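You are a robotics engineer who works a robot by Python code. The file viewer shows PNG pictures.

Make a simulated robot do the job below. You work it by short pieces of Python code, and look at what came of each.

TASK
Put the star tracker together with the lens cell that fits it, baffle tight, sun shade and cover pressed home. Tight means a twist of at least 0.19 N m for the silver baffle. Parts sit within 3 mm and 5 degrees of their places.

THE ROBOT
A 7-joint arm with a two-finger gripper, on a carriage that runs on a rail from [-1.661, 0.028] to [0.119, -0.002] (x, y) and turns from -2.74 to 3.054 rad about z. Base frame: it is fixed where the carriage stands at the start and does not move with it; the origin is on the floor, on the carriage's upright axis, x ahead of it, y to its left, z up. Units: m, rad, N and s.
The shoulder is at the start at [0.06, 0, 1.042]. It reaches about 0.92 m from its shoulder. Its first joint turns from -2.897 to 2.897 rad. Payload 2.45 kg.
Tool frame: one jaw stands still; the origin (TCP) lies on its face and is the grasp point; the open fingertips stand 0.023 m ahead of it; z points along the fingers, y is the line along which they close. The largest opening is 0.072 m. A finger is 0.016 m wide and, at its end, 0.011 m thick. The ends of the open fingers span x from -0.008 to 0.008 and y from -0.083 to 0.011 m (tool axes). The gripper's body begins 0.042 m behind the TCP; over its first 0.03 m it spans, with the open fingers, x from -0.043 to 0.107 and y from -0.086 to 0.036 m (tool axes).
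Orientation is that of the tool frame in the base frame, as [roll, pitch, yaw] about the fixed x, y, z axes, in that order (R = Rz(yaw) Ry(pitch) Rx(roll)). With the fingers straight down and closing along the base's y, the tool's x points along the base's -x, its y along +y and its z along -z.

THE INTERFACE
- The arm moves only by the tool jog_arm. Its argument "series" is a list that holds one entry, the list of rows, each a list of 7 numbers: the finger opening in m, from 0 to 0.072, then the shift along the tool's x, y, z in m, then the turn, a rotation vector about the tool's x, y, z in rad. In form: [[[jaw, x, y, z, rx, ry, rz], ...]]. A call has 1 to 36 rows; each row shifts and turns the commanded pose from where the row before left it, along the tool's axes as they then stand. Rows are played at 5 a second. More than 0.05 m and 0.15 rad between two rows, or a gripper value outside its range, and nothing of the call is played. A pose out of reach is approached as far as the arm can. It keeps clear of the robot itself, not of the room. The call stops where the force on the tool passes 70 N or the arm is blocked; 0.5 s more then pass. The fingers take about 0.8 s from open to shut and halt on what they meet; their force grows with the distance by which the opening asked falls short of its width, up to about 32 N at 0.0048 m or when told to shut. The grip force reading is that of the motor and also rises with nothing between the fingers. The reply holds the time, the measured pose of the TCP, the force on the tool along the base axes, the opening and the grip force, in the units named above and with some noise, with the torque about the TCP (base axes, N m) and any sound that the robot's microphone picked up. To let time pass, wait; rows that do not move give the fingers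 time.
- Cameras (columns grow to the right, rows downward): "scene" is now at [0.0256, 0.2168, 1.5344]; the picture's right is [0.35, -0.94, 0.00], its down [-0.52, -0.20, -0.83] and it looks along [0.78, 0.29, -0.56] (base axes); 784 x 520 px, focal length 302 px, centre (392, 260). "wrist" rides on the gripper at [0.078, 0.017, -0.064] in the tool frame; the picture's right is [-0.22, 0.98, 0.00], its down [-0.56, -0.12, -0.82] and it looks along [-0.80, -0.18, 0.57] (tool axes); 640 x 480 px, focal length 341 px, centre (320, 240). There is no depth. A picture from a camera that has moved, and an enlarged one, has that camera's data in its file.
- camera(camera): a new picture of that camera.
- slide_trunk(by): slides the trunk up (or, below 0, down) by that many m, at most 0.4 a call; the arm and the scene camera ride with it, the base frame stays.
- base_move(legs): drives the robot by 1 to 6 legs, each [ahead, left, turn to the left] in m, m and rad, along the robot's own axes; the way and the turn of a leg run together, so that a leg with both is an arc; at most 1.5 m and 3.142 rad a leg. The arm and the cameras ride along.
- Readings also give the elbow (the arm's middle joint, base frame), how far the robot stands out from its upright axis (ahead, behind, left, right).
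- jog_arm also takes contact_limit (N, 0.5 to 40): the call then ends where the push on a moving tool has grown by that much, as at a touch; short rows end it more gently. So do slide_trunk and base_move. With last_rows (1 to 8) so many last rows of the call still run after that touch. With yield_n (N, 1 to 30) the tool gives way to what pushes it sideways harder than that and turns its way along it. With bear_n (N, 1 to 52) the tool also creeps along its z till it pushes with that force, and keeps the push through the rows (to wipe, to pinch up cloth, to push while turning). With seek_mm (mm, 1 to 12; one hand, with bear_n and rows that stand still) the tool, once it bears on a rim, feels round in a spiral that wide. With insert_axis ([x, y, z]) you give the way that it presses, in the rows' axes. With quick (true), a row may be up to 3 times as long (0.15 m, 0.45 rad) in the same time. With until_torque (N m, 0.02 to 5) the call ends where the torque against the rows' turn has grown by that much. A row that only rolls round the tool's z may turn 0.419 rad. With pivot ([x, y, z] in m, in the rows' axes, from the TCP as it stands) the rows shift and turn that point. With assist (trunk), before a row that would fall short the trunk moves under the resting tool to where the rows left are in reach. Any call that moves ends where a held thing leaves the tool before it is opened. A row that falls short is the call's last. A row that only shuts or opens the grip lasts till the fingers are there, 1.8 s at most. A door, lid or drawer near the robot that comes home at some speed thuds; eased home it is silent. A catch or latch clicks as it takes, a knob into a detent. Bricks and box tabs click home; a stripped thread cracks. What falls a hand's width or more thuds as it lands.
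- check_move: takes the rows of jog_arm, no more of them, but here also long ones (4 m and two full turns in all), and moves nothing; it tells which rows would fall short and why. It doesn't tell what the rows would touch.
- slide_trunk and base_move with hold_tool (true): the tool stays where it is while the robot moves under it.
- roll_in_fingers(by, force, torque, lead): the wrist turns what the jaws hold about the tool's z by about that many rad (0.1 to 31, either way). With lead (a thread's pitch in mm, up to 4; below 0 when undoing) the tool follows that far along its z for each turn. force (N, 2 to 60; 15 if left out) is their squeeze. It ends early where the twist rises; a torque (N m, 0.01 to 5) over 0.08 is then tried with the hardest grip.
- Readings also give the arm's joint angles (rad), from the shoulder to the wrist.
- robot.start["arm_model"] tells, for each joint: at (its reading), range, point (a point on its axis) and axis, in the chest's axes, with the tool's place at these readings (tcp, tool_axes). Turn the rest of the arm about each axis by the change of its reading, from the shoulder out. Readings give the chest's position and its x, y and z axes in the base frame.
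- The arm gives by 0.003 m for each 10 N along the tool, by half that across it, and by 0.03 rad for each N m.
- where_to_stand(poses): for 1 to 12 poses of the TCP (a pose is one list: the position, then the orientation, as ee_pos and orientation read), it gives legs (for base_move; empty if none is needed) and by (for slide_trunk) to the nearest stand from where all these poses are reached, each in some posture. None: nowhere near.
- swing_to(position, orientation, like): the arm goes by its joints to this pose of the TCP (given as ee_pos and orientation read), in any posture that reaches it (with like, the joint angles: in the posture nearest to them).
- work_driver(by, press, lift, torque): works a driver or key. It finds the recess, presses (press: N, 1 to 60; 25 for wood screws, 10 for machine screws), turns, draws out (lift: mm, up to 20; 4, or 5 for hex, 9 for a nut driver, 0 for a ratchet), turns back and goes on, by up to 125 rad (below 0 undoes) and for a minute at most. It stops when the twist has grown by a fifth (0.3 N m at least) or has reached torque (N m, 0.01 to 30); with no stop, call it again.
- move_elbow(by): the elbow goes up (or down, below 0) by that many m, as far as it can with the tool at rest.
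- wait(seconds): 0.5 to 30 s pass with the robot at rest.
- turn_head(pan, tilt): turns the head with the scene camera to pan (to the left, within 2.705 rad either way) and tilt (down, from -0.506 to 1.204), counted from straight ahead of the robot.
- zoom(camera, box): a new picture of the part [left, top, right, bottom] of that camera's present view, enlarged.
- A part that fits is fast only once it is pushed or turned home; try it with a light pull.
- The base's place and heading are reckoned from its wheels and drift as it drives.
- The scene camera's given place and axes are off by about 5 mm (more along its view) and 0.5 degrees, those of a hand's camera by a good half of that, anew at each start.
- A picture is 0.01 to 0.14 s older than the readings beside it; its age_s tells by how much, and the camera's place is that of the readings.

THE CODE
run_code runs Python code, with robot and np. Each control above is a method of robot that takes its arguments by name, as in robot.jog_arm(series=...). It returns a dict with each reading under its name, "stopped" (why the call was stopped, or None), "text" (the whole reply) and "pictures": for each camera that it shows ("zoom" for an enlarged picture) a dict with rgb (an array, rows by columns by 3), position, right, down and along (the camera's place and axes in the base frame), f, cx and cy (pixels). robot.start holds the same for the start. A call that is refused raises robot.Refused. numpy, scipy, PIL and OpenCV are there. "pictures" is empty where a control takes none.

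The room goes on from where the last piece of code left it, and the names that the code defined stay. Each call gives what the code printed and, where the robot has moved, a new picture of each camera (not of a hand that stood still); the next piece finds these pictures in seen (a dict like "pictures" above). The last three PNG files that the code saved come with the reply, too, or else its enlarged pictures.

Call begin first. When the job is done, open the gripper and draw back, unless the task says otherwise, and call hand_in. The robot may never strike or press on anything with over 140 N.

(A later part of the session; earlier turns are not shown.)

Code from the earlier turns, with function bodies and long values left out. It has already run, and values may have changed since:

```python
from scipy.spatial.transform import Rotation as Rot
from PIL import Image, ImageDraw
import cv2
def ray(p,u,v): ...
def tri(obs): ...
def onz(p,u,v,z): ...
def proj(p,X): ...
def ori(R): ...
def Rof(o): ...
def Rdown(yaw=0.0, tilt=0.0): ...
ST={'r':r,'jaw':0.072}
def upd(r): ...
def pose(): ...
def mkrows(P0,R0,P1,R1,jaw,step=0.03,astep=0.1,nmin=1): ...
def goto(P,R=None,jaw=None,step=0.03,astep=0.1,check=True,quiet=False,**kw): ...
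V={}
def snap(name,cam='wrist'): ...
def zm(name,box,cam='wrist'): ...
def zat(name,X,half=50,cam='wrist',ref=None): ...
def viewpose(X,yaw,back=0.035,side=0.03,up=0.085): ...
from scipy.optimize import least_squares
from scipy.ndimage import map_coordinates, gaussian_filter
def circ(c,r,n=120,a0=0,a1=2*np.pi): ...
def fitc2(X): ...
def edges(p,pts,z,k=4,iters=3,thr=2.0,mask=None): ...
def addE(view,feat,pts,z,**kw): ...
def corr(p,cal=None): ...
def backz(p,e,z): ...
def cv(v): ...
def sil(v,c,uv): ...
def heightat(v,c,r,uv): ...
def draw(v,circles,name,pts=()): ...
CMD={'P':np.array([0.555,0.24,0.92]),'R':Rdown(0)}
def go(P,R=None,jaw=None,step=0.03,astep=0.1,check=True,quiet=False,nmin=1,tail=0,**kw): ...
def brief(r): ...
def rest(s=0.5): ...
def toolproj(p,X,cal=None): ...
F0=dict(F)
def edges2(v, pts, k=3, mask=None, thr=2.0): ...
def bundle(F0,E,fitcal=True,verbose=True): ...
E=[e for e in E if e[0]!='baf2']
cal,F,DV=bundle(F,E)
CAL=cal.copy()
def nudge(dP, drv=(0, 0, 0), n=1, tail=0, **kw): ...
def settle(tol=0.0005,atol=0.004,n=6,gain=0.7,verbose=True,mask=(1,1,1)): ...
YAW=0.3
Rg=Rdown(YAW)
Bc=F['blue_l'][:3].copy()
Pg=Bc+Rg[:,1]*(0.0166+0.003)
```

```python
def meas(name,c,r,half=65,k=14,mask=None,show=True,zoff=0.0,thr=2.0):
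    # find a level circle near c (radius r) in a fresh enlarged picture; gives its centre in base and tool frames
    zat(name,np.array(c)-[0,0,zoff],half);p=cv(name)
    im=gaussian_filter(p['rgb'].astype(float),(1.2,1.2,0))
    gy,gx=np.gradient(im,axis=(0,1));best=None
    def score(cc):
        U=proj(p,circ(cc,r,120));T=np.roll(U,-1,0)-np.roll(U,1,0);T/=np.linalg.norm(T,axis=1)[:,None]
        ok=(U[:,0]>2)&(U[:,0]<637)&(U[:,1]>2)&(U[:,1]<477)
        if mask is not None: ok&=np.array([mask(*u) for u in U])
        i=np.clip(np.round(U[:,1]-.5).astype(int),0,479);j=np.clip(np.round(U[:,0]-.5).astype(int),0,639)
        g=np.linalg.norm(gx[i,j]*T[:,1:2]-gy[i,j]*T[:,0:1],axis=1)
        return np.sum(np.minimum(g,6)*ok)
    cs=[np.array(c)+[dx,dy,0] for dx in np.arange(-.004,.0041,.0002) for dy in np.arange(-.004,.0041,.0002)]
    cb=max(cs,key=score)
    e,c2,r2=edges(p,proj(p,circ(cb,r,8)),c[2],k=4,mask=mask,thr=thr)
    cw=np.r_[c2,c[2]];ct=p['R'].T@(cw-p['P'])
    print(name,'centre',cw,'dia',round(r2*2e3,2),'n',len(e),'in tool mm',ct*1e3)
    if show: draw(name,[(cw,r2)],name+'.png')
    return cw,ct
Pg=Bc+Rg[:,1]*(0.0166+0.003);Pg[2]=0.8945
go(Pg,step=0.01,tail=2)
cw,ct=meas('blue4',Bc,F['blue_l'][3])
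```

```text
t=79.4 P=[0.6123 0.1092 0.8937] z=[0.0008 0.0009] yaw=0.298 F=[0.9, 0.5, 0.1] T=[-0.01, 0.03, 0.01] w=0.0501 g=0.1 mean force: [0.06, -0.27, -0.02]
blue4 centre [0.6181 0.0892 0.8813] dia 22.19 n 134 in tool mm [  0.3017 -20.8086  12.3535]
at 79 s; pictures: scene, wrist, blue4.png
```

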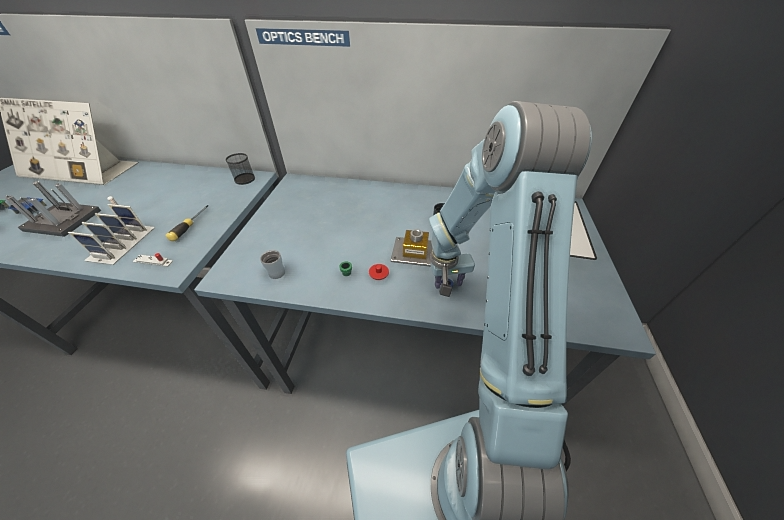

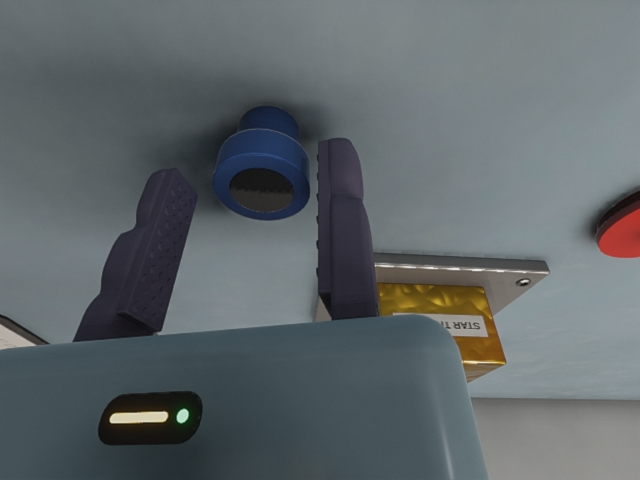

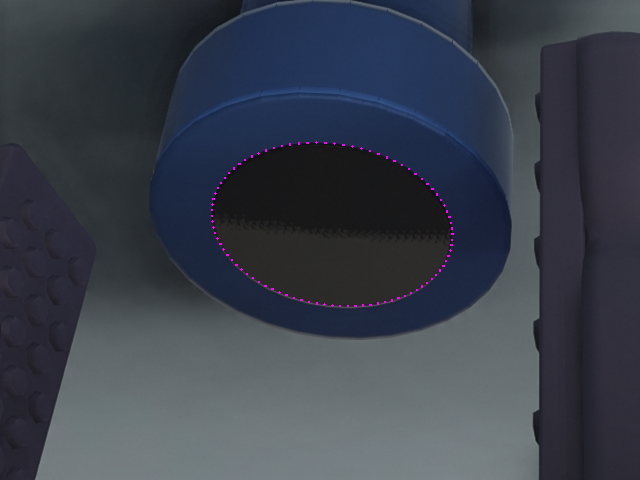

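```python
go(CMD['P']-Rg[:,1]*0.003,step=0.0015,tail=1)
cw,ct=meas('blue5',Bc,F['blue_l'][3],show=False)
def grip(w,n=1):
    ST['jaw']=w
    r=upd(robot.jog_arm(series=[[[float(w),0,0,0,0,0,0]]*n]));brief(r);return r
grip(0.038,2);grip(0.034,2);grip(0.029,4)
cw,ct=meas('blue6',Bc,F['blue_l'][3],show=False)
go(CMD['P']+[0,0,0.03],step=0.01,tail=2)
P,R=pose()
cw,ct=meas('blue7',P+R@ct,F['blue_l'][3],half=75,zoff=0.008)
```

```text
t=80.3 P=[0.611  0.1056 0.8942] z=[0.0008 0.0009] yaw=0.298 F=[-0.3, -0.1, 1.2] T=[0.01, -0.03, -0.01] w=0.0501 g=0.0 
blue5 centre [0.6177 0.0885 0.8813] dia 22.12 n 133 in tool mm [ -1.3896 -18.3587  12.8567]
t=81.1 P=[0.6112 0.1057 0.8942] z=[-0.0062 -0.0002] yaw=0.299 F=[0.2, -0.1, 0.3] T=[0.03, 0.02, 0.0] w=0.0378 g=0.0 mean force: [-0.08, 0.11, 0.33]
t=81.9 P=[0.6112 0.1057 0.8941] z=[-0.0062 -0.0002] yaw=0.299 F=[0.0, -0.4, -0.4] T=[-0.03, 0.02, -0.02] w=0.0338 g=0.1 mean force: [0.18, -0.08, -0.03]
t=83.3 P=[0.6112 0.1057 0.8941] z=[-0.0062 -0.0002] yaw=0.299 F=[-0.5, -0.6, -0.1] T=[0.01, -0.01, 0.01] w=0.0316 g=16.9 mean force: [0.09, -0.48, 0.19]
blue6 centre [0.6194 0.0889 0.8813] dia 22.47 n 153 in tool mm [ -2.9658 -18.504   12.7191]
t=84.6 P=[0.6118 0.1058 0.9254] z=[-0.0052  0.0032] yaw=0.300 F=[0.0, 0.2, -0.9] T=[0.05, 0.01, -0.01] w=0.0316 g=17.2 mean force: [0.14, -0.4, -0.04]
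blue7 centre [0.6175 0.0903 0.9126] dia 22.39 n 159 in tool mm [ -0.9697 -16.5168  12.7362]
at 85 s; pictures: scene, wrist, blue7.png
```

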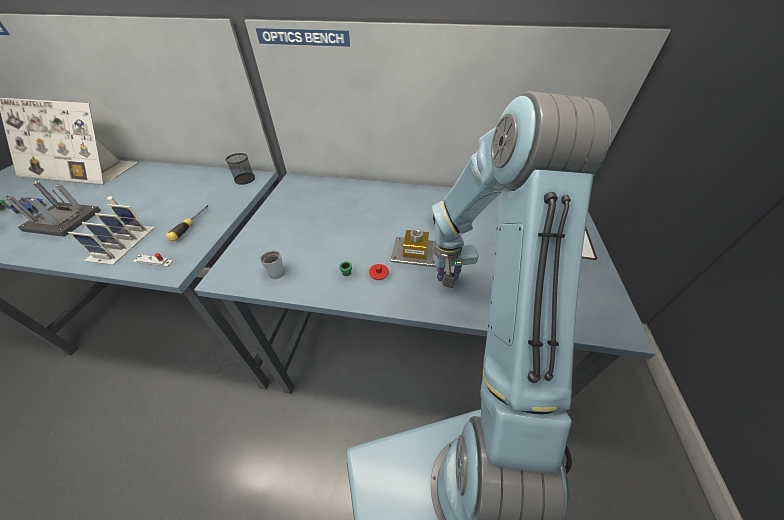

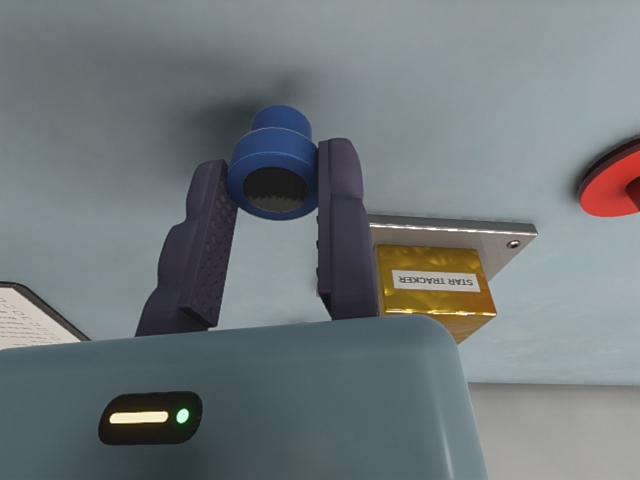

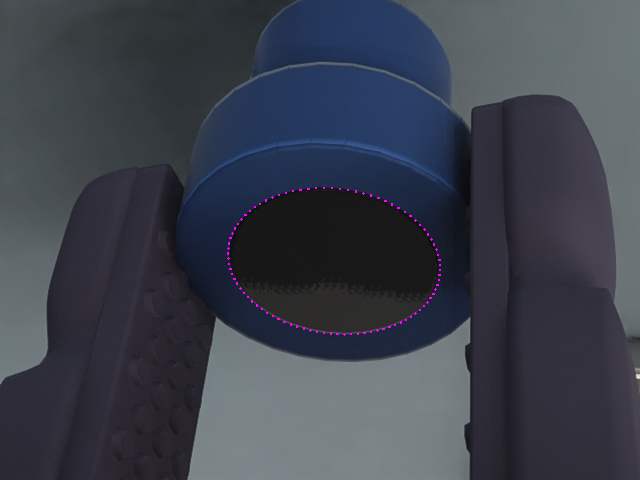

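```python
for k,p in V.items():
    if k.endswith('_full'):continue
    print(k,p['R'].T@(np.array(p['position'])-p['P'])*1e3,p['R'].T@np.array(p['along']),p['R'].T@np.array(p['right']),p['f'],p['cx'],p['cy'])
Image.fromarray(np.hstack([V['blue6_full']['rgb'][60:300,160:400],V['blue7_full']['rgb'][60:300,160:400]])).resize((1200,600),Image.LANCZOS).save('a.png')
Image.fromarray(V['blue6']['rgb']).save('b.png')
```

```text
neck1 [ 79.2115  19.4559 -64.5691] [-0.7989 -0.1795  0.574 ] [-0.2183  0.9759  0.0014] 1363.2 400.0 628.0
neckA0 [ 78.5099  16.8594 -66.4732] [-0.8001 -0.1765  0.5733] [-0.2163  0.9763 -0.0013] 1483.7 505.0 692.8
neckA1 [ 77.6267  17.304  -66.5174] [-0.7999 -0.1787  0.5728] [-0.2179  0.976   0.0001] 1483.7 492.0 688.4
neckA2 [ 80.0753  18.0464 -65.4496] [-0.8004 -0.1766  0.5729] [-0.217   0.9761 -0.0021] 1483.7 513.7 679.7
blue0 [ 78.6279  18.0964 -65.0863] [-0.7976 -0.1797  0.5759] [-0.2193  0.9757  0.0008] 1483.7 544.2 658.0
blue1 [ 79.3163  18.9246 -63.3354] [-0.7999 -0.1776  0.5732] [-0.2182  0.9759 -0.0021] 1483.7 557.3 662.3
blue2 [ 79.4868  18.7103 -65.2498] [-0.7982 -0.1792  0.5752] [-0.2187  0.9758  0.0004] 1483.7 487.6 309.7
green0 [ 78.9444  17.1593 -65.215 ] [-0.7993 -0.1785  0.5737] [-0.2182  0.9759 -0.0003] 1483.7 566.0 658.0
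green1 [ 77.1777  17.48   -65.7649] [-0.7992 -0.1773  0.5742] [-0.217   0.9761 -0.0006] 1483.7 566.0 671.0
green2 [ 78.3673  19.5177 -64.1259] [-0.799  -0.1795  0.574 ] [-0.2195  0.9757 -0.0004] 1483.7 500.7 340.1
baf0 [ 78.193   17.5781 -65.3637] [-0.7993 -0.1761  0.5746] [-0.2167  0.9762 -0.0024] 960.8 473.7 493.7
baf1 [ 76.8576  17.627  -65.9909] [-0.7985 -0.1793  0.5747] [-0.2189  0.9757  0.0002] 960.8 476.5 507.8
baf2 [ 78.1973  18.6171 -64.6808] [-0.7993 -0.1794  0.5736] [-0.2183  0.9759  0.0011] 962.2 444.2 197.6
cov0 [ 77.9163  18.0388 -67.4893] [-0.7997 -0.1782  0.5733] [-0.2178  0.9759 -0.0002] 1166.4 578.4 637.0
cov1 [ 79.8949  16.9169 -65.0472] [-0.7988 -0.1799  0.5741] [-0.2199  0.9755 -0.0003] 1166.4 564.7 616.5
cov2 [ 78.8077  17.6579 -64.6158] [-0.7999 -0.1787  0.5729] [-0.2177  0.976   0.0007] 1166.4 472.3 123.6
touch [ 78.9737  17.6218 -63.6686] [-0.7998 -0.1783  0.5732] [-0.2182  0.9759 -0.0008] 340.8 320.0 240.0
finger [ 78.5759  16.6212 -65.0688] [-0.7999 -0.1776  0.5732] [-0.2164  0.9763  0.0006] 1817.6 213.3 640.0
blue3 [ 78.8912  15.8887 -65.3624] [-0.799  -0.1765  0.5749] [-0.2167  0.9763 -0.0016] 1258.3 510.2 616.6
blue4 [ 79.8239  17.8471 -65.9693] [-0.8007 -0.1788  0.5718] [-0.2177  0.976   0.0003] 1258.3 547.1 409.8
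blue5 [ 78.2507  16.8407 -64.9683] [-0.8004 -0.1776  0.5726] [-0.2173  0.9761 -0.0009] 1258.3 506.5 402.5
blue6 [ 76.9137  15.2862 -65.4154] [-0.7995 -0.1781  0.5735] [-0.2185  0.9759 -0.0015] 1253.5 492.9 416.6
blue7 [ 78.2931  17.3901 -65.1082] [-0.7979 -0.1801  0.5752] [-0.2184  0.9759  0.0028] 1090.5 476.8 422.4
at 85 s; pictures: a.png, b.png
```

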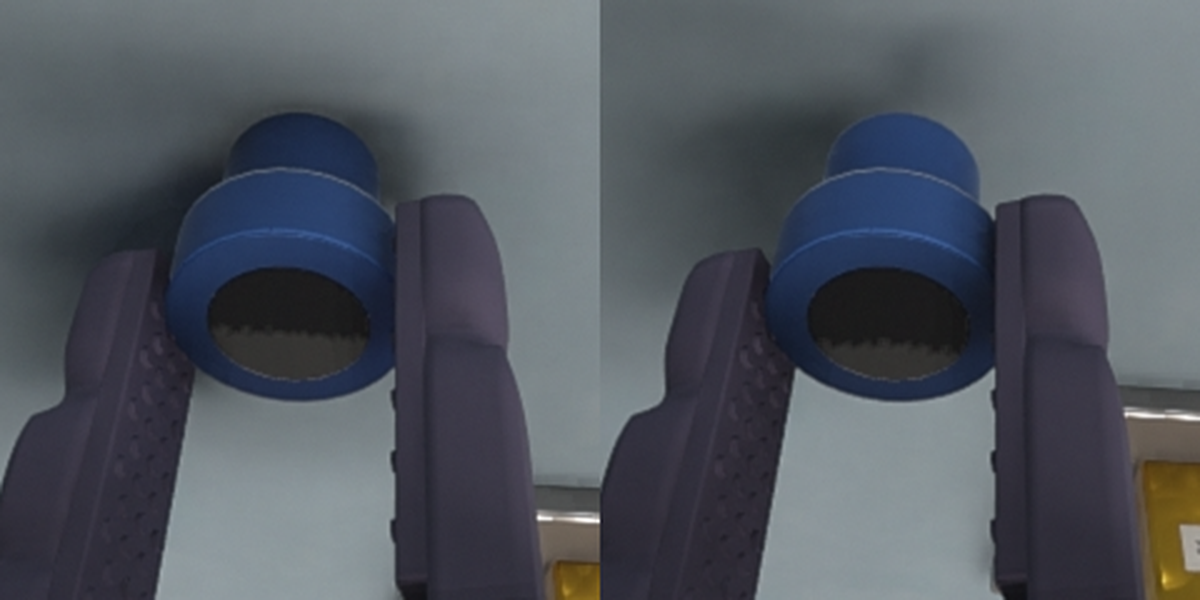

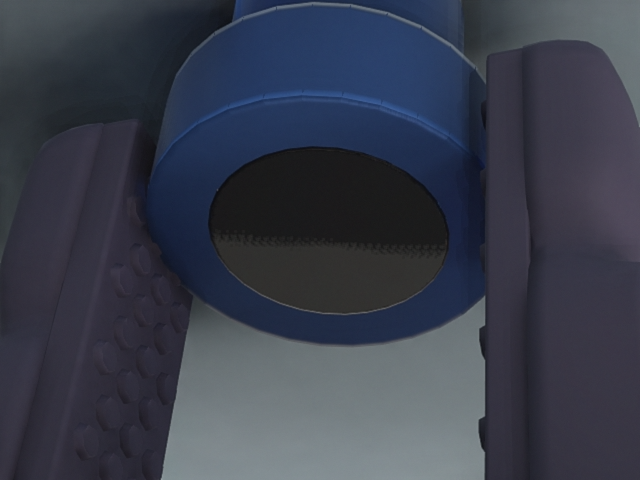

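```python
ks=[k for k in V if not k.endswith('_full')]
CT=np.mean([V[k]['R'].T@(np.array(V[k]['position'])-V[k]['P']) for k in ks],0)
def camR(p): 
    M=np.array([p['right'],p['down'],p['along']]).T
    return Rot.from_matrix(M).as_matrix()
CR=Rot.from_matrix([V[k]['R'].T@camR(V[k]) for k in ks]).mean().as_matrix()
print(CT,CR)
def fixpose(p):
    p['Pm'],p['Rm']=p['P'],p['R']
    p['R']=camR(p)@CR.T;p['P']=np.array(p['position'])-p['R']@CT
for k in V: fixpose(V[k])
def snap(name,cam='wrist'):
    r=robot.camera(camera=cam); p=dict(r['pictures'][cam]);p['P'],p['R']=pose()
    if cam=='wrist':fixpose(p)
    V[name]=p;DV.pop(name,None);return p
def zm(name,box,cam='wrist'):
    r=robot.zoom(camera=cam,box=[int(b) for b in box]); p=dict(r['pictures']['zoom']);p['P'],p['R']=pose()
    if cam=='wrist':fixpose(p)
    V[name]=p;DV.pop(name,None);return p
def cpose():
    p=snap('_tmp');return p['P'],p['R']
for v in('blue3','blue4','blue5'):
    p=cv(v);c=F['blue_l']
    for dy in (0,):
        cc=c[:3]+( [0.0003,-0.0009,0] if v=='blue3' else [0,0,0])
        e,c2,r2=edges(p,proj(p,circ(cc,c[3],8)),c[2],k=8);print(v,c2,2e3*r2,len(e));E.append((v,'blue_l',e))
cal,F,DV=bundle(F,E);CAL=cal.copy()
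for k in DV:print(k,DV[k]*1e3)
for v in('blue6','blue7'):
    print(v,V[v]['P'],V[v]['Pm'])
print(CMD['P'])
for i in range(4): print(cpose()[0])
```

```text
[ 0.0786  0.0176 -0.0652] [[-0.218  -0.5599 -0.7994]
 [ 0.976  -0.1253 -0.1784]
 [-0.0003 -0.819   0.5738]]
blue3 [0.6176 0.088 ] 22.147714060015595 160
blue4 [0.6181 0.0892] 22.19857688946936 135
blue5 [0.6177 0.0885] 22.124391860864502 136
cal [ 0.0012 -0.0007 -0.0023 -0.0002 -0.0046 -0.0023] cost 61.57432177647724
sd [0.0005 0.0004 0.0008 0.0009 0.0009 0.0032]
neck_o [0.7571 0.188  0.9294] dia 36.34 sd mm [0.2545 0.2272 0.6751 0.0774]
neck_c [0.7571 0.188  0.9295] dia 27.18 sd mm [0.2547 0.2282 0.6758 0.0592]
blue_l [0.618  0.0886 0.8814] dia 22.17 sd mm [0.2847 0.2029 0.6628 0.0473]
green_l [0.6393 0.3806 0.8822] dia 24.93 sd mm [0.3313 0.2467 0.691  0.0533]
baf_o [0.6096 0.5837 0.9186] dia 54.96 sd mm [0.4037 0.3376 0.7561 0.1228]
cov_o [0.6507 0.2854 0.8623] dia 59.42 sd mm [0.353  0.2623 0.7014 0.1031]
baf0 [ 0.142  -0.0341 -0.0664  0.2909 -0.3728  0.2146]
baf1 [-0.07   -0.1285  0.0657  0.4114 -0.1879  0.186 ]
blue0 [ 0.1782 -0.1499  0.0236  0.2594  0.5083  0.4198]
blue1 [ 0.2938 -0.2824  0.0379  0.5486  0.7046  0.7555]
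blue2 [-0.3029 -0.0484  0.0103 -0.1383  0.0874 -0.1355]
blue3 [-0.2359  0.5134 -0.0607 -0.7838 -0.5716 -0.8077]
blue4 [ 0.2572 -0.3416  0.0862  0.4858  0.4538  0.5956]
blue5 [-0.0333  0.2498 -0.1012 -0.088  -0.2571 -0.3425]
cov0 [-0.0522  0.0671  0.553  -1.1018  1.1233 -0.1845]
cov1 [-0.3673 -0.0213 -0.3857  0.1672 -1.4188 -0.3235]
cov2 [ 0.2475  0.1526 -0.1678  0.256  -0.8683 -0.1972]
green0 [-0.0325  0.1341  0.0056 -0.3464  0.0287 -0.2702]
green1 [ 0.1384  0.2432  0.218  -0.7936  0.7549 -0.3196]
green2 [-0.151  -0.1017 -0.2235  0.3686 -0.7032  0.1042]
neckA0 [ 0.2844  0.3641 -0.101  -0.6183  0.3288 -0.4378]
neckA1 [-0.0308 -0.23    0.1855  0.3956  0.5822  0.4015]
neckA2 [-0.3085 -0.0579 -0.0832  0.1869 -0.4357 -0.148 ]
blue6 [0.6135 0.104  0.8943] [0.6112 0.1057 0.8941]
blue7 [0.612  0.1054 0.9251] [0.6118 0.1058 0.9254]
[0.613  0.1047 0.9245]
[0.612  0.1054 0.9251]
[0.612  0.1054 0.9251]
[0.612  0.1054 0.9251]
[0.612  0.1054 0.9251]
at 85 s; pictures: none, as the robot has not moved
```

```python
def toolcam(p):
    # the corrected camera expressed in the tool frame
    q=corr(p);R=p['R'];q=dict(q)
    q['position']=R.T@(q['position']-p['P'])
    for k in('right','down','along'):q[k]=R.T@q[k]
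    return q
def fit3(p,e,c0,r):
    def res(c):
        X=backz(p,e,c[2]);return (np.linalg.norm(X[:,:2]-c[:2],axis=1)-r)*1e3
    s=least_squares(res,c0,x_scale=1e-3,loss='cauchy',f_scale=0.1);return s.x,np.std(s.fun)
q=toolcam(V['blue7'])
e,c2,r2=edges(q,[(228,255),(440,268),(325,187),(342,334)],0.0127)
HB,sd=fit3(q,e,[*c2,0.0127],F['blue_l'][3]);print(HB*1e3,sd)
def drawq(p,q,circles,name):
    im=Image.fromarray(p['rgb'].copy());d=ImageDraw.Draw(im)
    for c,r in circles:
        for u in proj(q,circ(c,r,90)): d.ellipse([u[0]-.7,u[1]-.7,u[0]+.7,u[1]+.7],fill=(255,0,255))
    im.save(name)
NC=F['neck_o'][:3].copy()
Pn=NC-Rg@np.array([HB[0],HB[1],HB[2]+0.032])
print(Pn)
go(CMD['P']+[0,0,0.07]);go(Pn+[0,0,0.025],tail=1);go(Pn+[0,0,0.012],step=0.005,tail=2)
zat('ins0',NC+[0,0,0.015],80)
p=V['ins0'];q=toolcam(p)
nt=p['R'].T@(NC-p['P']);print(nt*1e3)
drawq(p,q,[(HB,F['blue_l'][3]),(HB+[0,0,0.012],0.0166),(HB+[0,0,0.031],0.0121),(nt,F['neck_o'][3]),(nt,F['neck_c'][3])],'a.png')
```

```text
[  0.0551 -15.8093  11.3547] 0.10047033117554127
[0.7525 0.2031 0.9728]
t=85.7 P=[0.6127 0.1058 0.9933] z=[-0.0077  0.0014] yaw=0.298 F=[1.2, 0.0, -0.5] T=[0.0, 0.0, 0.04] w=0.0316 g=17.4 
t=87.0 P=[0.6944 0.1662 0.9954] z=[-0.005  -0.0009] yaw=0.300 F=[0.1, -0.6, -1.1] T=[0.01, 0.02, 0.0] w=0.0292 g=0.1 heard: thud | stopped in row 5: the held thing left the tool; the commanded pose is now the measured one
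t=90.3 P=[0.7507 0.2041 0.9841] z=[-0.005  -0.0009] yaw=0.300 F=[0.5, 0.1, 1.2] T=[0.05, 0.04, 0.01] w=0.0292 g=0.0 mean force: [0.41, -0.02, 0.73]
[ -0.9443 -18.6208  55.5715]
at 90 s; pictures: scene, wrist, a.png
```

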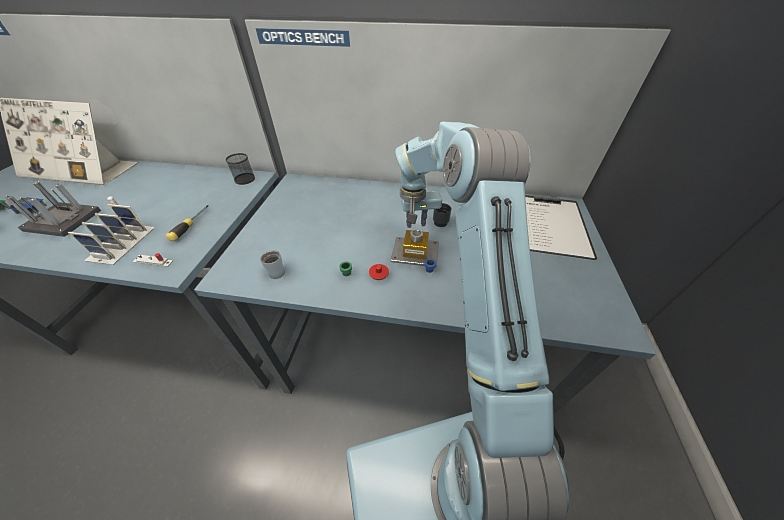

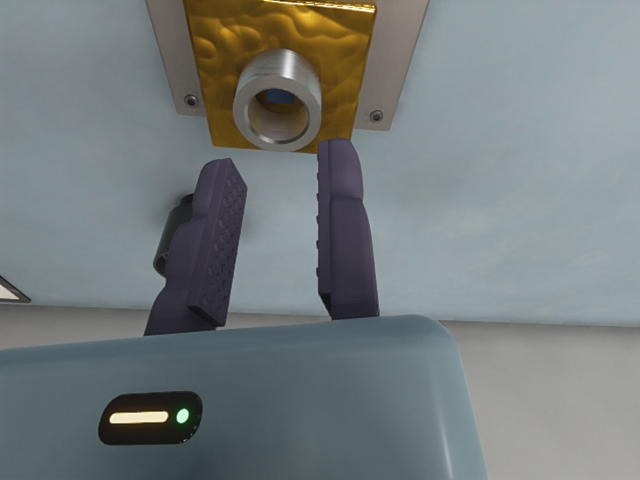

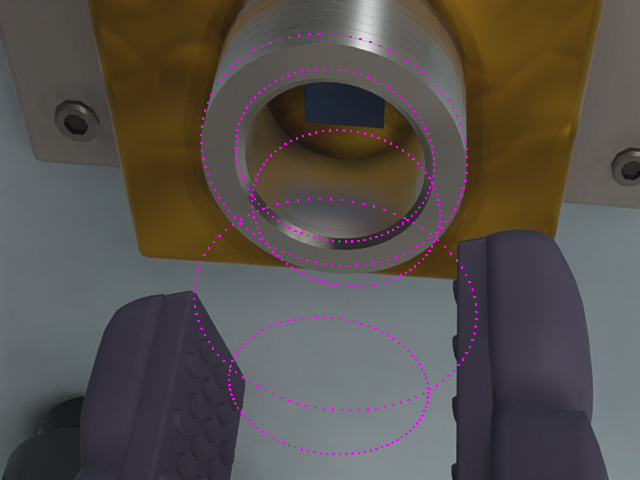

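```python
go([0.66,0.16,1.0],jaw=0.06)
go([0.62,0.15,0.97],Rdown(0.0),tail=2)
zm('sc1',[380,215,470,285],'scene')
p=snap('drop0')
X=onz(V['sc1'],*proj(V['sc1'],onz(seen['scene'],430,268,0.86)),0.86);print(X)
zat('drop1',X,70)
```

```text
t=91.6 P=[0.658  0.1626 0.9983] z=[-0.0046  0.0013] yaw=0.299 F=[0.3, -0.4, -0.1] T=[-0.01, 0.01, -0.02] w=0.0603 g=0.1 
t=92.7 P=[0.6184 0.1517 0.9695] z=[-0.005   0.0026] yaw=0.004 F=[-0.5, -0.5, -0.8] T=[0.02, 0.01, 0.07] w=0.0603 g=0.0 mean force: [-0.12, -0.09, -0.45]
[0.6853 0.1377 0.86  ]
at 93 s; pictures: scene, wrist, 238_zoom.png, 241_zoom.png
```

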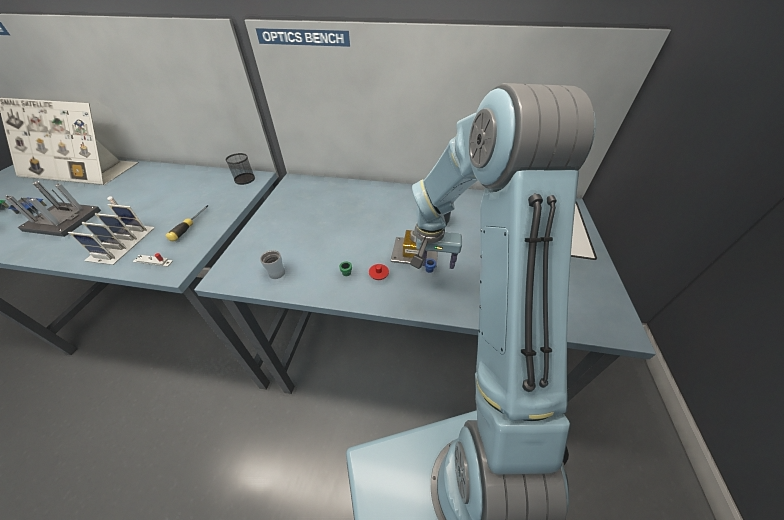

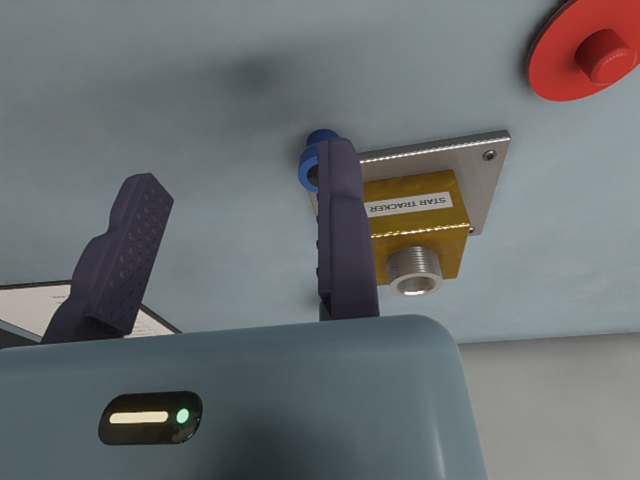

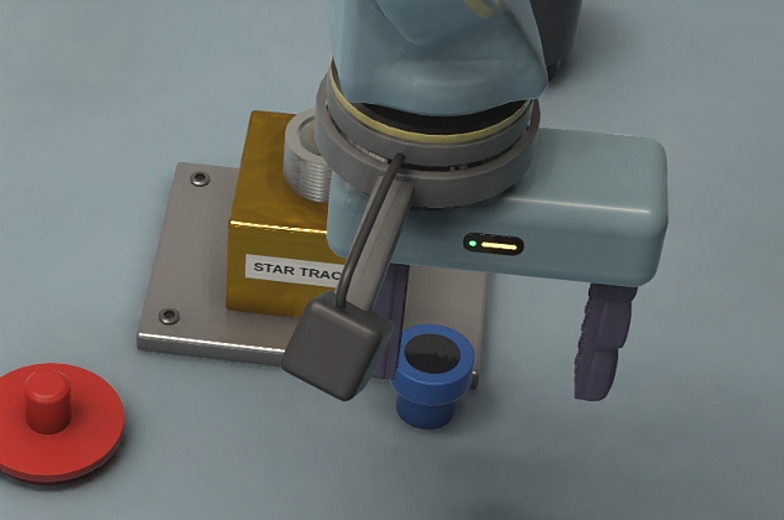

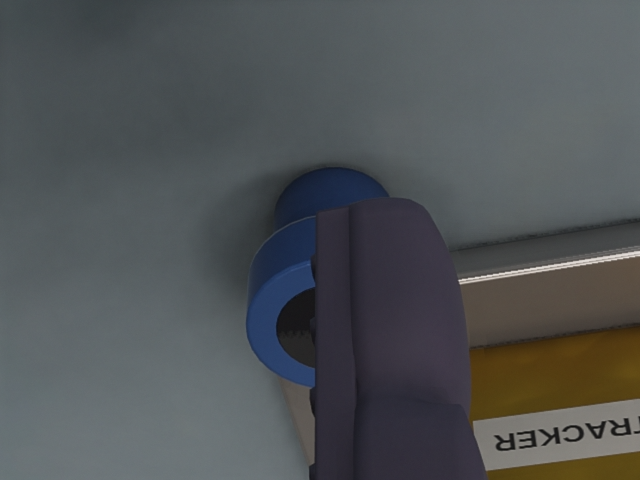

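```python
Rg=Rdown(0.0)
B1=np.array([0.682,0.137,F['blue_l'][2]])
go(B1+Rg[:,1]*0.026+[-0.01,0,0.07],Rg,jaw=0.055,tail=2)
zat('blue8',B1,65)
```

```text
t=93.8 P=[0.6701 0.1654 0.9512] z=[-0.005   0.0006] yaw=0.004 F=[0.7, -0.2, 0.1] T=[0.0, 0.01, -0.02] w=0.0552 g=0.1 mean force: [0.47, -0.19, -0.08]
at 94 s; pictures: scene, wrist, 246_zoom.png
```

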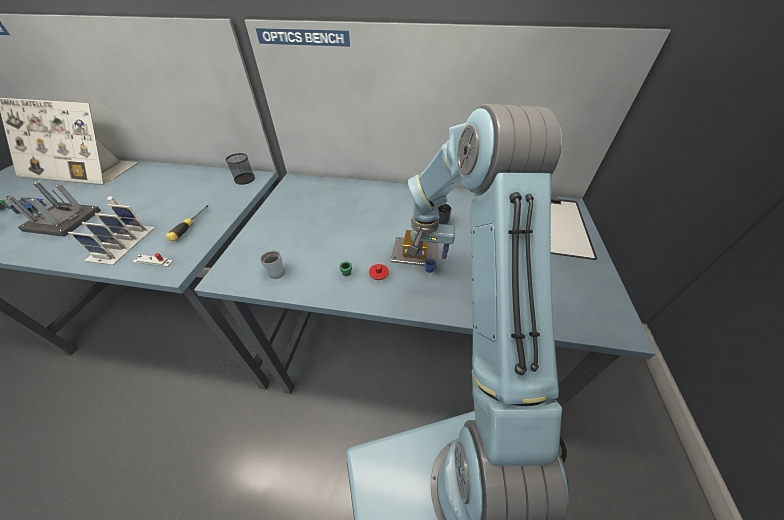

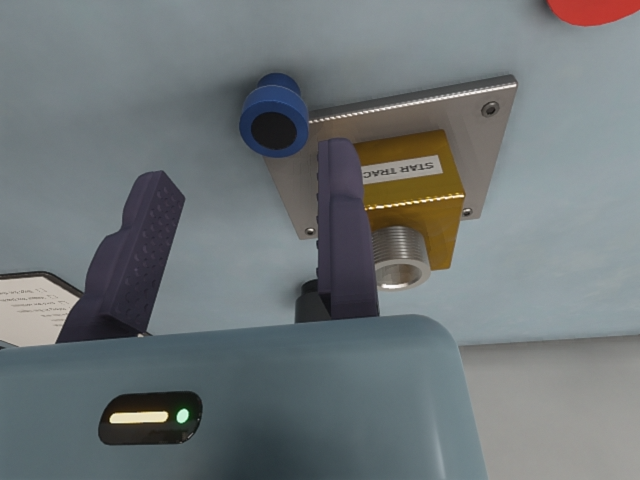

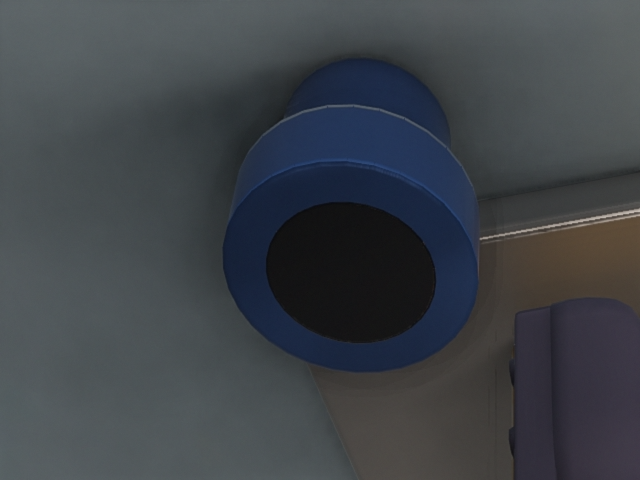

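```python
e,c2,r2=edges(cv('blue8'),[(266,265),(436,282),(342,202),(360,343)],B1[2]);print(c2,r2*2e3)
B1[:2]=c2
Pg=B1+Rg[:,1]*0.0206;Pg[2]=0.915
go(Pg,step=0.02,tail=1)
cw,ct=meas('blue9',B1,F['blue_l'][3],show=False)
Pg=Pg+Rg@np.array([ct[0],ct[1]+0.0206,0]);Pg[2]=0.887
go(Pg,step=0.007,tail=2,contact_limit=8)
cw,ct=meas('blue10',B1,F['blue_l'][3])
```

```text
[0.6891 0.1378] 22.16053688972502
t=94.8 P=[0.6867 0.1606 0.9157] z=[-0.006   0.0026] yaw=0.004 F=[-0.8, -0.4, -0.7] T=[0.01, 0.03, -0.01] w=0.0552 g=0.1 
blue9 centre [0.6901 0.1374 0.8814] dia 22.35 n 160 in tool mm [ -2.2707 -23.9102  34.6487]
t=96.5 P=[0.6886 0.1561 0.887 ] z=[-0.005   0.0006] yaw=0.004 F=[0.6, 0.3, -0.4] T=[-0.02, 0.0, 0.01] w=0.0552 g=0.0 mean force: [-0.13, -0.19, -0.04]
blue10 centre [0.6908 0.1379 0.8814] dia 22.68 n 142 in tool mm [ -1.5893 -19.2484   6.6014]
at 97 s; pictures: scene, wrist, blue10.png
```

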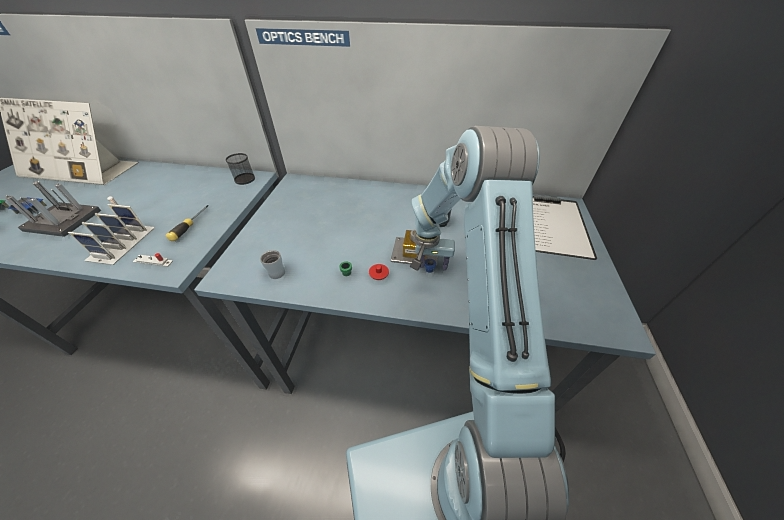

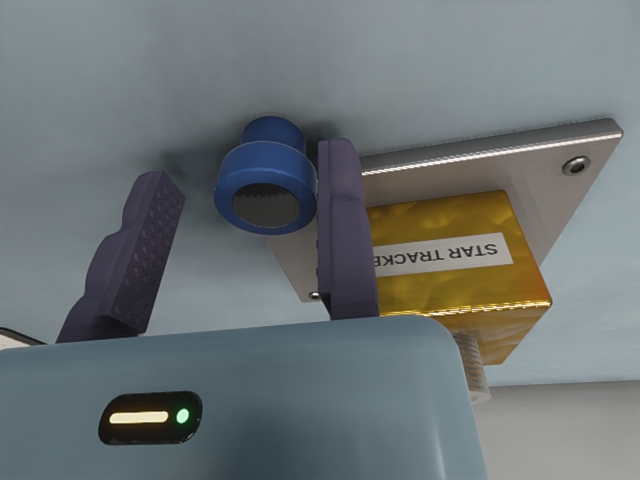

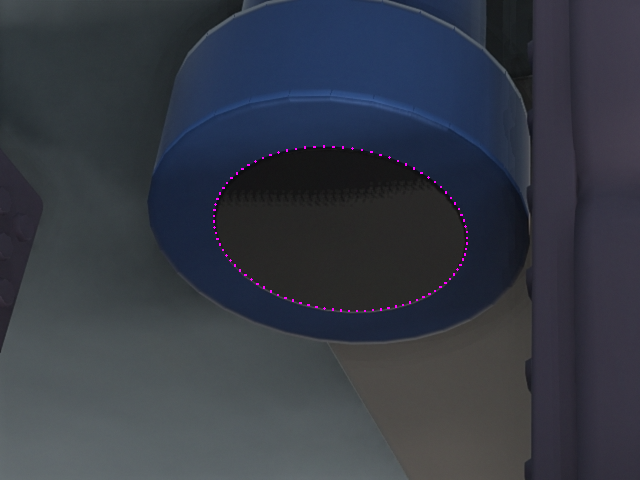

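```python
go(CMD['P']-Rg[:,1]*0.001,tail=1)
grip(0.037,2);grip(0.0,4)
def inhand(name,c0,r,half=70,zoff=0.006,mask=None,k=8):
    P,R=cpose();zat(name,P+R@(np.array(c0)+[0,0,zoff]),half);q=toolcam(V[name])
    e,c2,r2=edges(q,proj(q,circ(c0,r,8)),c0[2],k=k,mask=mask)
    c,sd=fit3(q,e,[*c2,c0[2]],r);print(name,'in hand mm',c*1e3,'sd',round(sd,3),len(e));return c
HB=inhand('h0',[0.0002,-0.016,0.005],F['blue_l'][3],k=12)
go(CMD['P']+[0,0,0.008],step=0.004,tail=2)
HB=inhand('h1',HB,F['blue_l'][3])
rest(3)
HB=inhand('h2',HB,F['blue_l'][3])
p=V['h2'];drawq(p,toolcam(p),[(HB,F['blue_l'][3]),(HB+[0,0,0.012],0.0166),(HB+[0,0,0.031],0.0121)],'a.png')
```

```text
t=97.0 P=[0.6893 0.1546 0.8873] z=[-0.005   0.0006] yaw=0.004 F=[-0.2, -0.3, 0.2] T=[0.0, -0.02, -0.01] w=0.0552 g=0.1 
t=97.8 P=[0.6893 0.1546 0.8873] z=[-0.005   0.0006] yaw=0.004 F=[-0.4, -0.1, -0.3] T=[0.01, -0.02, 0.0] w=0.0373 g=0.2 mean force: [-0.04, -0.06, 0.18]
t=99.2 P=[0.6893 0.1546 0.8872] z=[-0.005   0.0006] yaw=0.004 F=[-1.4, -0.5, 0.2] T=[0.0, -0.02, -0.01] w=0.0313 g=31.8 mean force: [0.09, 0.11, 0.12]
h0 in hand mm [  1.5436 -15.619    3.8078] sd 0.079 129
t=100.3 P=[0.6893 0.155  0.8938] z=[-0.005   0.0026] yaw=0.004 F=[-0.1, -0.1, 0.2] T=[-0.02, 0.04, -0.01] w=0.0313 g=31.6 mean force: [0.21, 0.13, -0.75]
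h1 in hand mm [  1.5285 -15.6162   3.8123] sd 0.081 135
t=103.3 P=[0.6892 0.1549 0.8936] z=[-0.005   0.0026] yaw=0.004 F=[1.0, 0.2, -0.5] T=[0.04, 0.01, 0.02] w=0.0313 g=31.9 mean force: [-0.01, 0.05, -0.39]
h2 in hand mm [  1.5299 -15.62     3.8156] sd 0.084 137
at 103 s; pictures: scene, wrist, a.png
```

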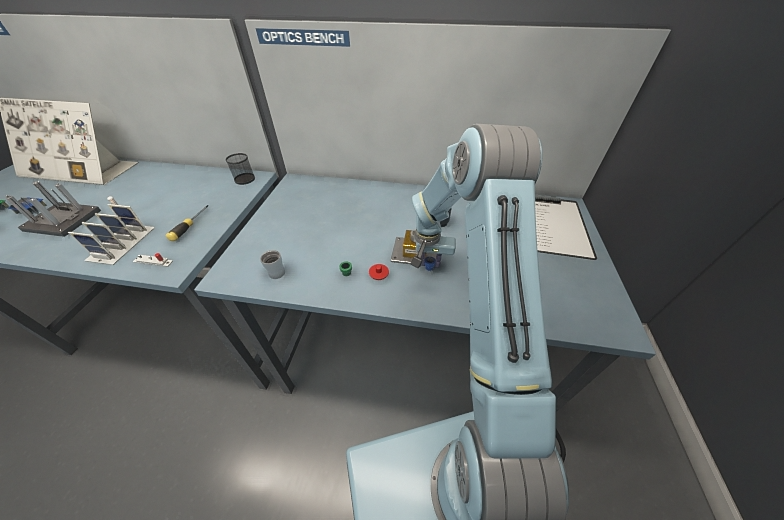

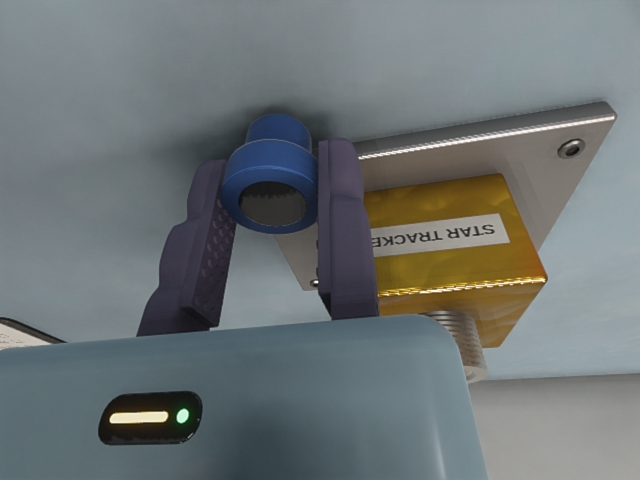

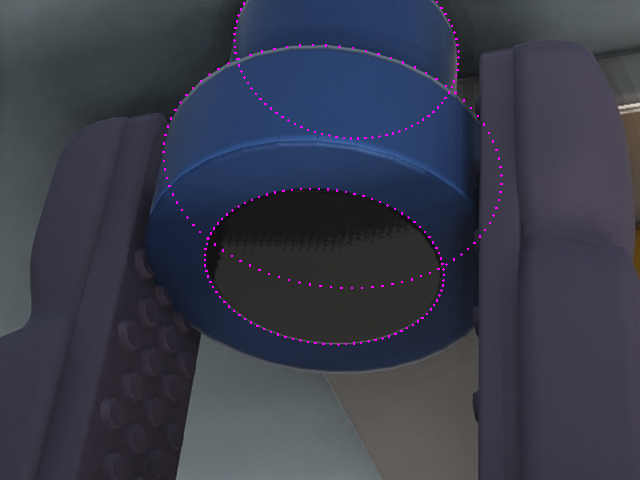

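```python
Pn=NC-Rg@np.array([HB[0],HB[1],HB[2]+0.032]);print(Pn)
def carry(P,R=None,step=0.012,astep=0.06,**kw):
    r=go(P,R,step=step,astep=astep,**kw)
    if r['stopped']: raise RuntimeError('stopped: '+str(r['stopped']))
    return r
carry([CMD['P'][0],CMD['P'][1],Pn[2]+0.016])
HB=inhand('h3',HB,F['blue_l'][3])
carry(Pn+[0,0,0.016],tail=2)
HB=inhand('h4',HB,F['blue_l'][3])
zat('ins0',NC+[0,0,0.008],80)
p=V['ins0'];q=toolcam(p)
nt=p['R'].T@(NC-p['P']);print(nt*1e3)
drawq(p,q,[(HB+[0,0,0.031],0.0121),(nt,F['neck_o'][3]),(nt,F['neck_c'][3])],'a.png')
```

```text
[0.7586 0.2036 0.9652]
t=105.3 P=[0.6904 0.1554 0.9819] z=[-0.005   0.0026] yaw=0.004 F=[-0.7, 0.0, 0.3] T=[0.0, 0.03, -0.01] w=0.0313 g=32.2 
h3 in hand mm [  1.5035 -15.6631   3.8304] sd 0.085 155
t=107.1 P=[0.7562 0.2057 0.9797] z=[-0.005   0.0006] yaw=0.004 F=[-0.4, 0.5, -1.0] T=[0.0, 0.0, -0.01] w=0.0313 g=31.5 mean force: [0.05, 0.37, -0.42]
h4 in hand mm [  1.5158 -15.6246   3.8352] sd 0.076 133
[ -1.8751 -17.6993  51.4262]
at 107 s; pictures: scene, wrist, a.png
```

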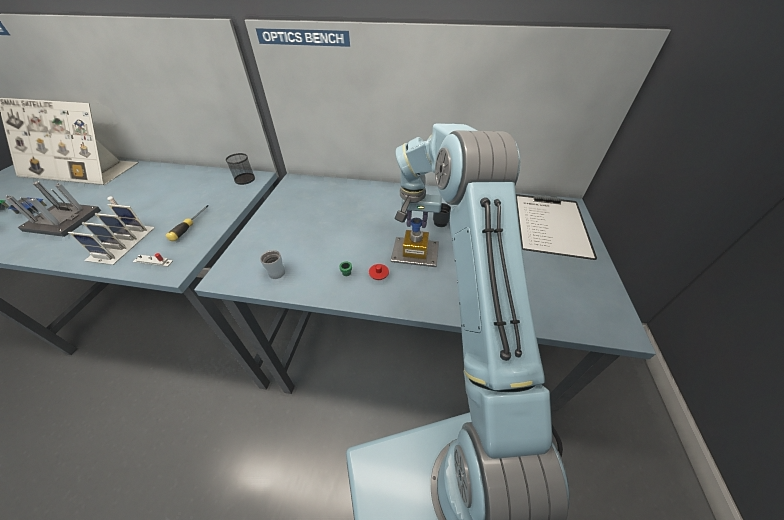

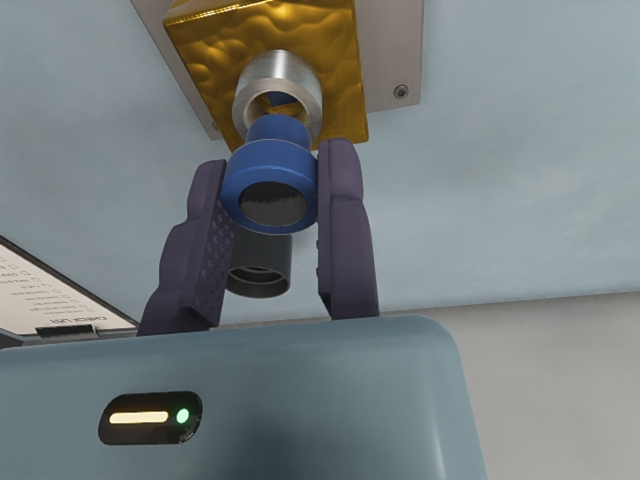

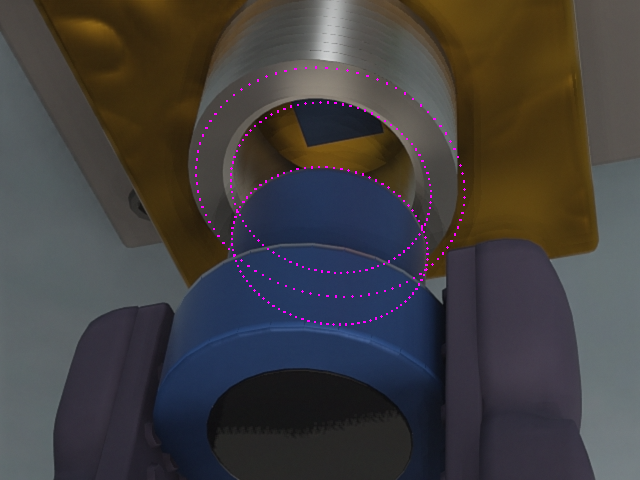

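```python
def relmeas(name,cw,r,half=80,zoff=0.0,mask=None,rng=0.004,show=True,extra=(),thr=2.0,k=4):
    # level circle (radius r, known height) -> its centre in the tool frame, from one picture
    zat(name,np.array(cw)+[0,0,zoff],half);p=cv(name)
    im=gaussian_filter(p['rgb'].astype(float),(1.2,1.2,0));gy,gx=np.gradient(im,axis=(0,1))
    def score(cc):
        U=proj(p,circ(cc,r,120));T=np.roll(U,-1,0)-np.roll(U,1,0);T/=np.linalg.norm(T,axis=1)[:,None]
        ok=(U[:,0]>2)&(U[:,0]<637)&(U[:,1]>2)&(U[:,1]<477)
        if mask is not None: ok&=mask(U,p)
        i=np.clip(np.round(U[:,1]-.5).astype(int),0,479);j=np.clip(np.round(U[:,0]-.5).astype(int),0,639)
        g=np.linalg.norm(gx[i,j]*T[:,1:2]-gy[i,j]*T[:,0:1],axis=1)
        return np.sum(np.minimum(g,6)*ok)
    g=np.arange(-rng,rng+1e-5,.00015)
    cb=max([np.array(cw)+[dx,dy,0] for dx in g for dy in g],key=score)
    e,c2,r2=edges(p,proj(p,circ(cb,r,8)),cw[2],k=k,mask=(None if mask is None else lambda u,v:mask(np.array([[u,v]]),p)[0]),thr=thr)
    c3,sd=fit3(p,e,[*c2,cw[2]],r)
    P,R=V[name]['P'],V[name]['R']
    ct=R.T@(cb-P);ct3=R.T@(c3-P)
    print(name,'fixed z: tool mm',ct*1e3,'| free z:',ct3*1e3,'sd',round(sd,3),len(e),'| cam P - cmd',(P-CMD['P'])*1e3)
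    if show: draw(name,[(c3,r)]+[(P+R@np.array(c),rr) for c,rr in extra],name+'.png')
    return ct,ct3
def outside(c_tool,r,dz=0.0):
    # mask: picture points not covered by a held disc
    def m(U,p):
        X=backz(p,U,(p['P']+p['R']@np.array(c_tool))[2]);c=p['P']+p['R']@np.array(c_tool)
        d=X[:,:2]-c[:2];ax=-(p['R'][:2,0])
        return (np.linalg.norm(d,axis=1)>r)&(d@ax<0.002)
    return m
nudge([0,0,0],[0,-0.005,-0.004])
go(CMD['P']+Rg@np.array([-0.003,-0.003,0.008]),step=0.004,tail=2)
ct,ct3=relmeas('ins1',NC,F['neck_c'][3],zoff=0.005,mask=outside(HB+[0,0,0.031],0.0128),extra=[(HB+[0,0,0.031],0.0121)])
print('stem',HB*1e3)
```

```text
t=108.7 P=[0.7585 0.2014 0.9726] z=[-0.002  -0.0046] yaw=-0.004 F=[-0.3, 0.5, -0.2] T=[0.01, -0.01, -0.01] w=0.0313 g=31.7 mean force: [0.02, 0.31, -0.68]
ins1 fixed z: tool mm [  1.8397 -14.8066  43.2641] | free z: [  1.9508 -14.8198  43.0533] sd 0.025 85 | cam P - cmd [-3.1128  2.2034 -0.6493]
stem [  1.5158 -15.6246   3.8352]
at 109 s; pictures: scene, wrist, ins1.png
```

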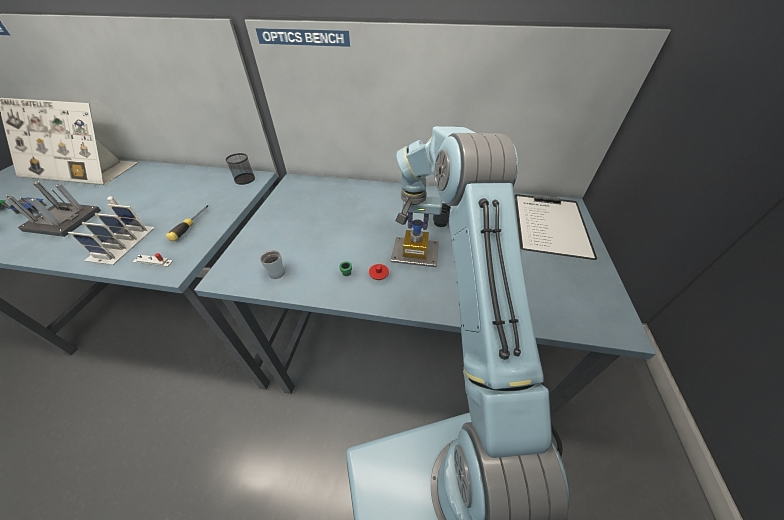

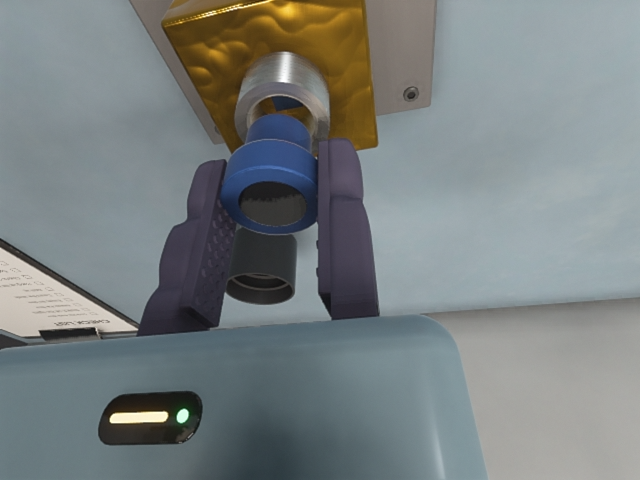

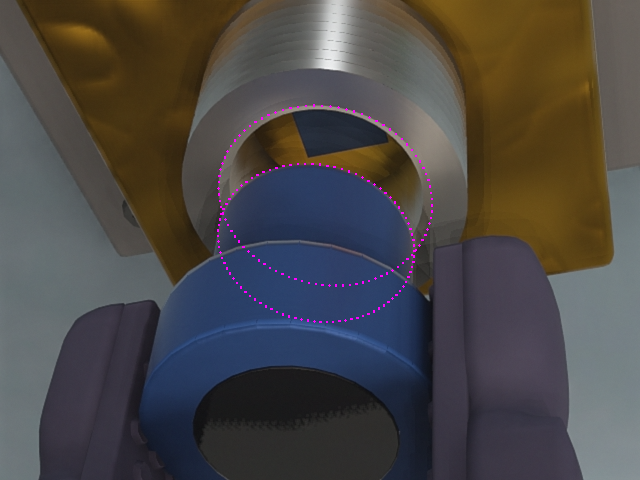

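```python
CMD['P']=CMD['P']+np.array([-0.0028,0.0021,-0.0005])
go(CMD['P']+Rg@np.array([0.0,0.0006,0.004]),step=0.002,tail=1)
ct,ct3=relmeas('ins2',NC,F['neck_c'][3],zoff=0.005,mask=outside(HB+[0,0,0.031],0.0128),show=False)
go(CMD['P']+[0,0,-0.0145],step=0.001,contact_limit=5);rest()
zat('ins3',NC,80)
```

```text
t=109.6 P=[0.7603 0.2018 0.9696] z=[-0.     -0.0046] yaw=-0.004 F=[-0.1, 0.3, -0.8] T=[0.0, 0.04, -0.03] w=0.0313 g=31.7 
ins2 fixed z: tool mm [  2.2654 -15.4925  40.758 ] | free z: [  3.2045 -15.0613  39.238 ] sd 0.037 84 | cam P - cmd [ 1.9945 -0.3071  1.3546]
t=111.7 P=[0.7588 0.2024 0.9649] z=[-0.002  -0.0046] yaw=-0.004 F=[-1.1, 0.2, -0.1] T=[0.03, 0.0, 0.0] w=0.0313 g=32.0 stopped in row 8: the force on the tool changed by as much as was asked; the commanded pose now lies on the row's line, as far along as the tool got
t=112.2 P=[0.7588 0.2024 0.9649] z=[-0.     -0.0046] yaw=-0.004 F=[-0.3, -0.2, 0.4] T=[-0.03, 0.0, -0.03] w=0.0313 g=31.7 mean force: [-0.01, 0.09, 0.16]
at 112 s; pictures: scene, wrist, 296_zoom.png, 301_zoom.png
```

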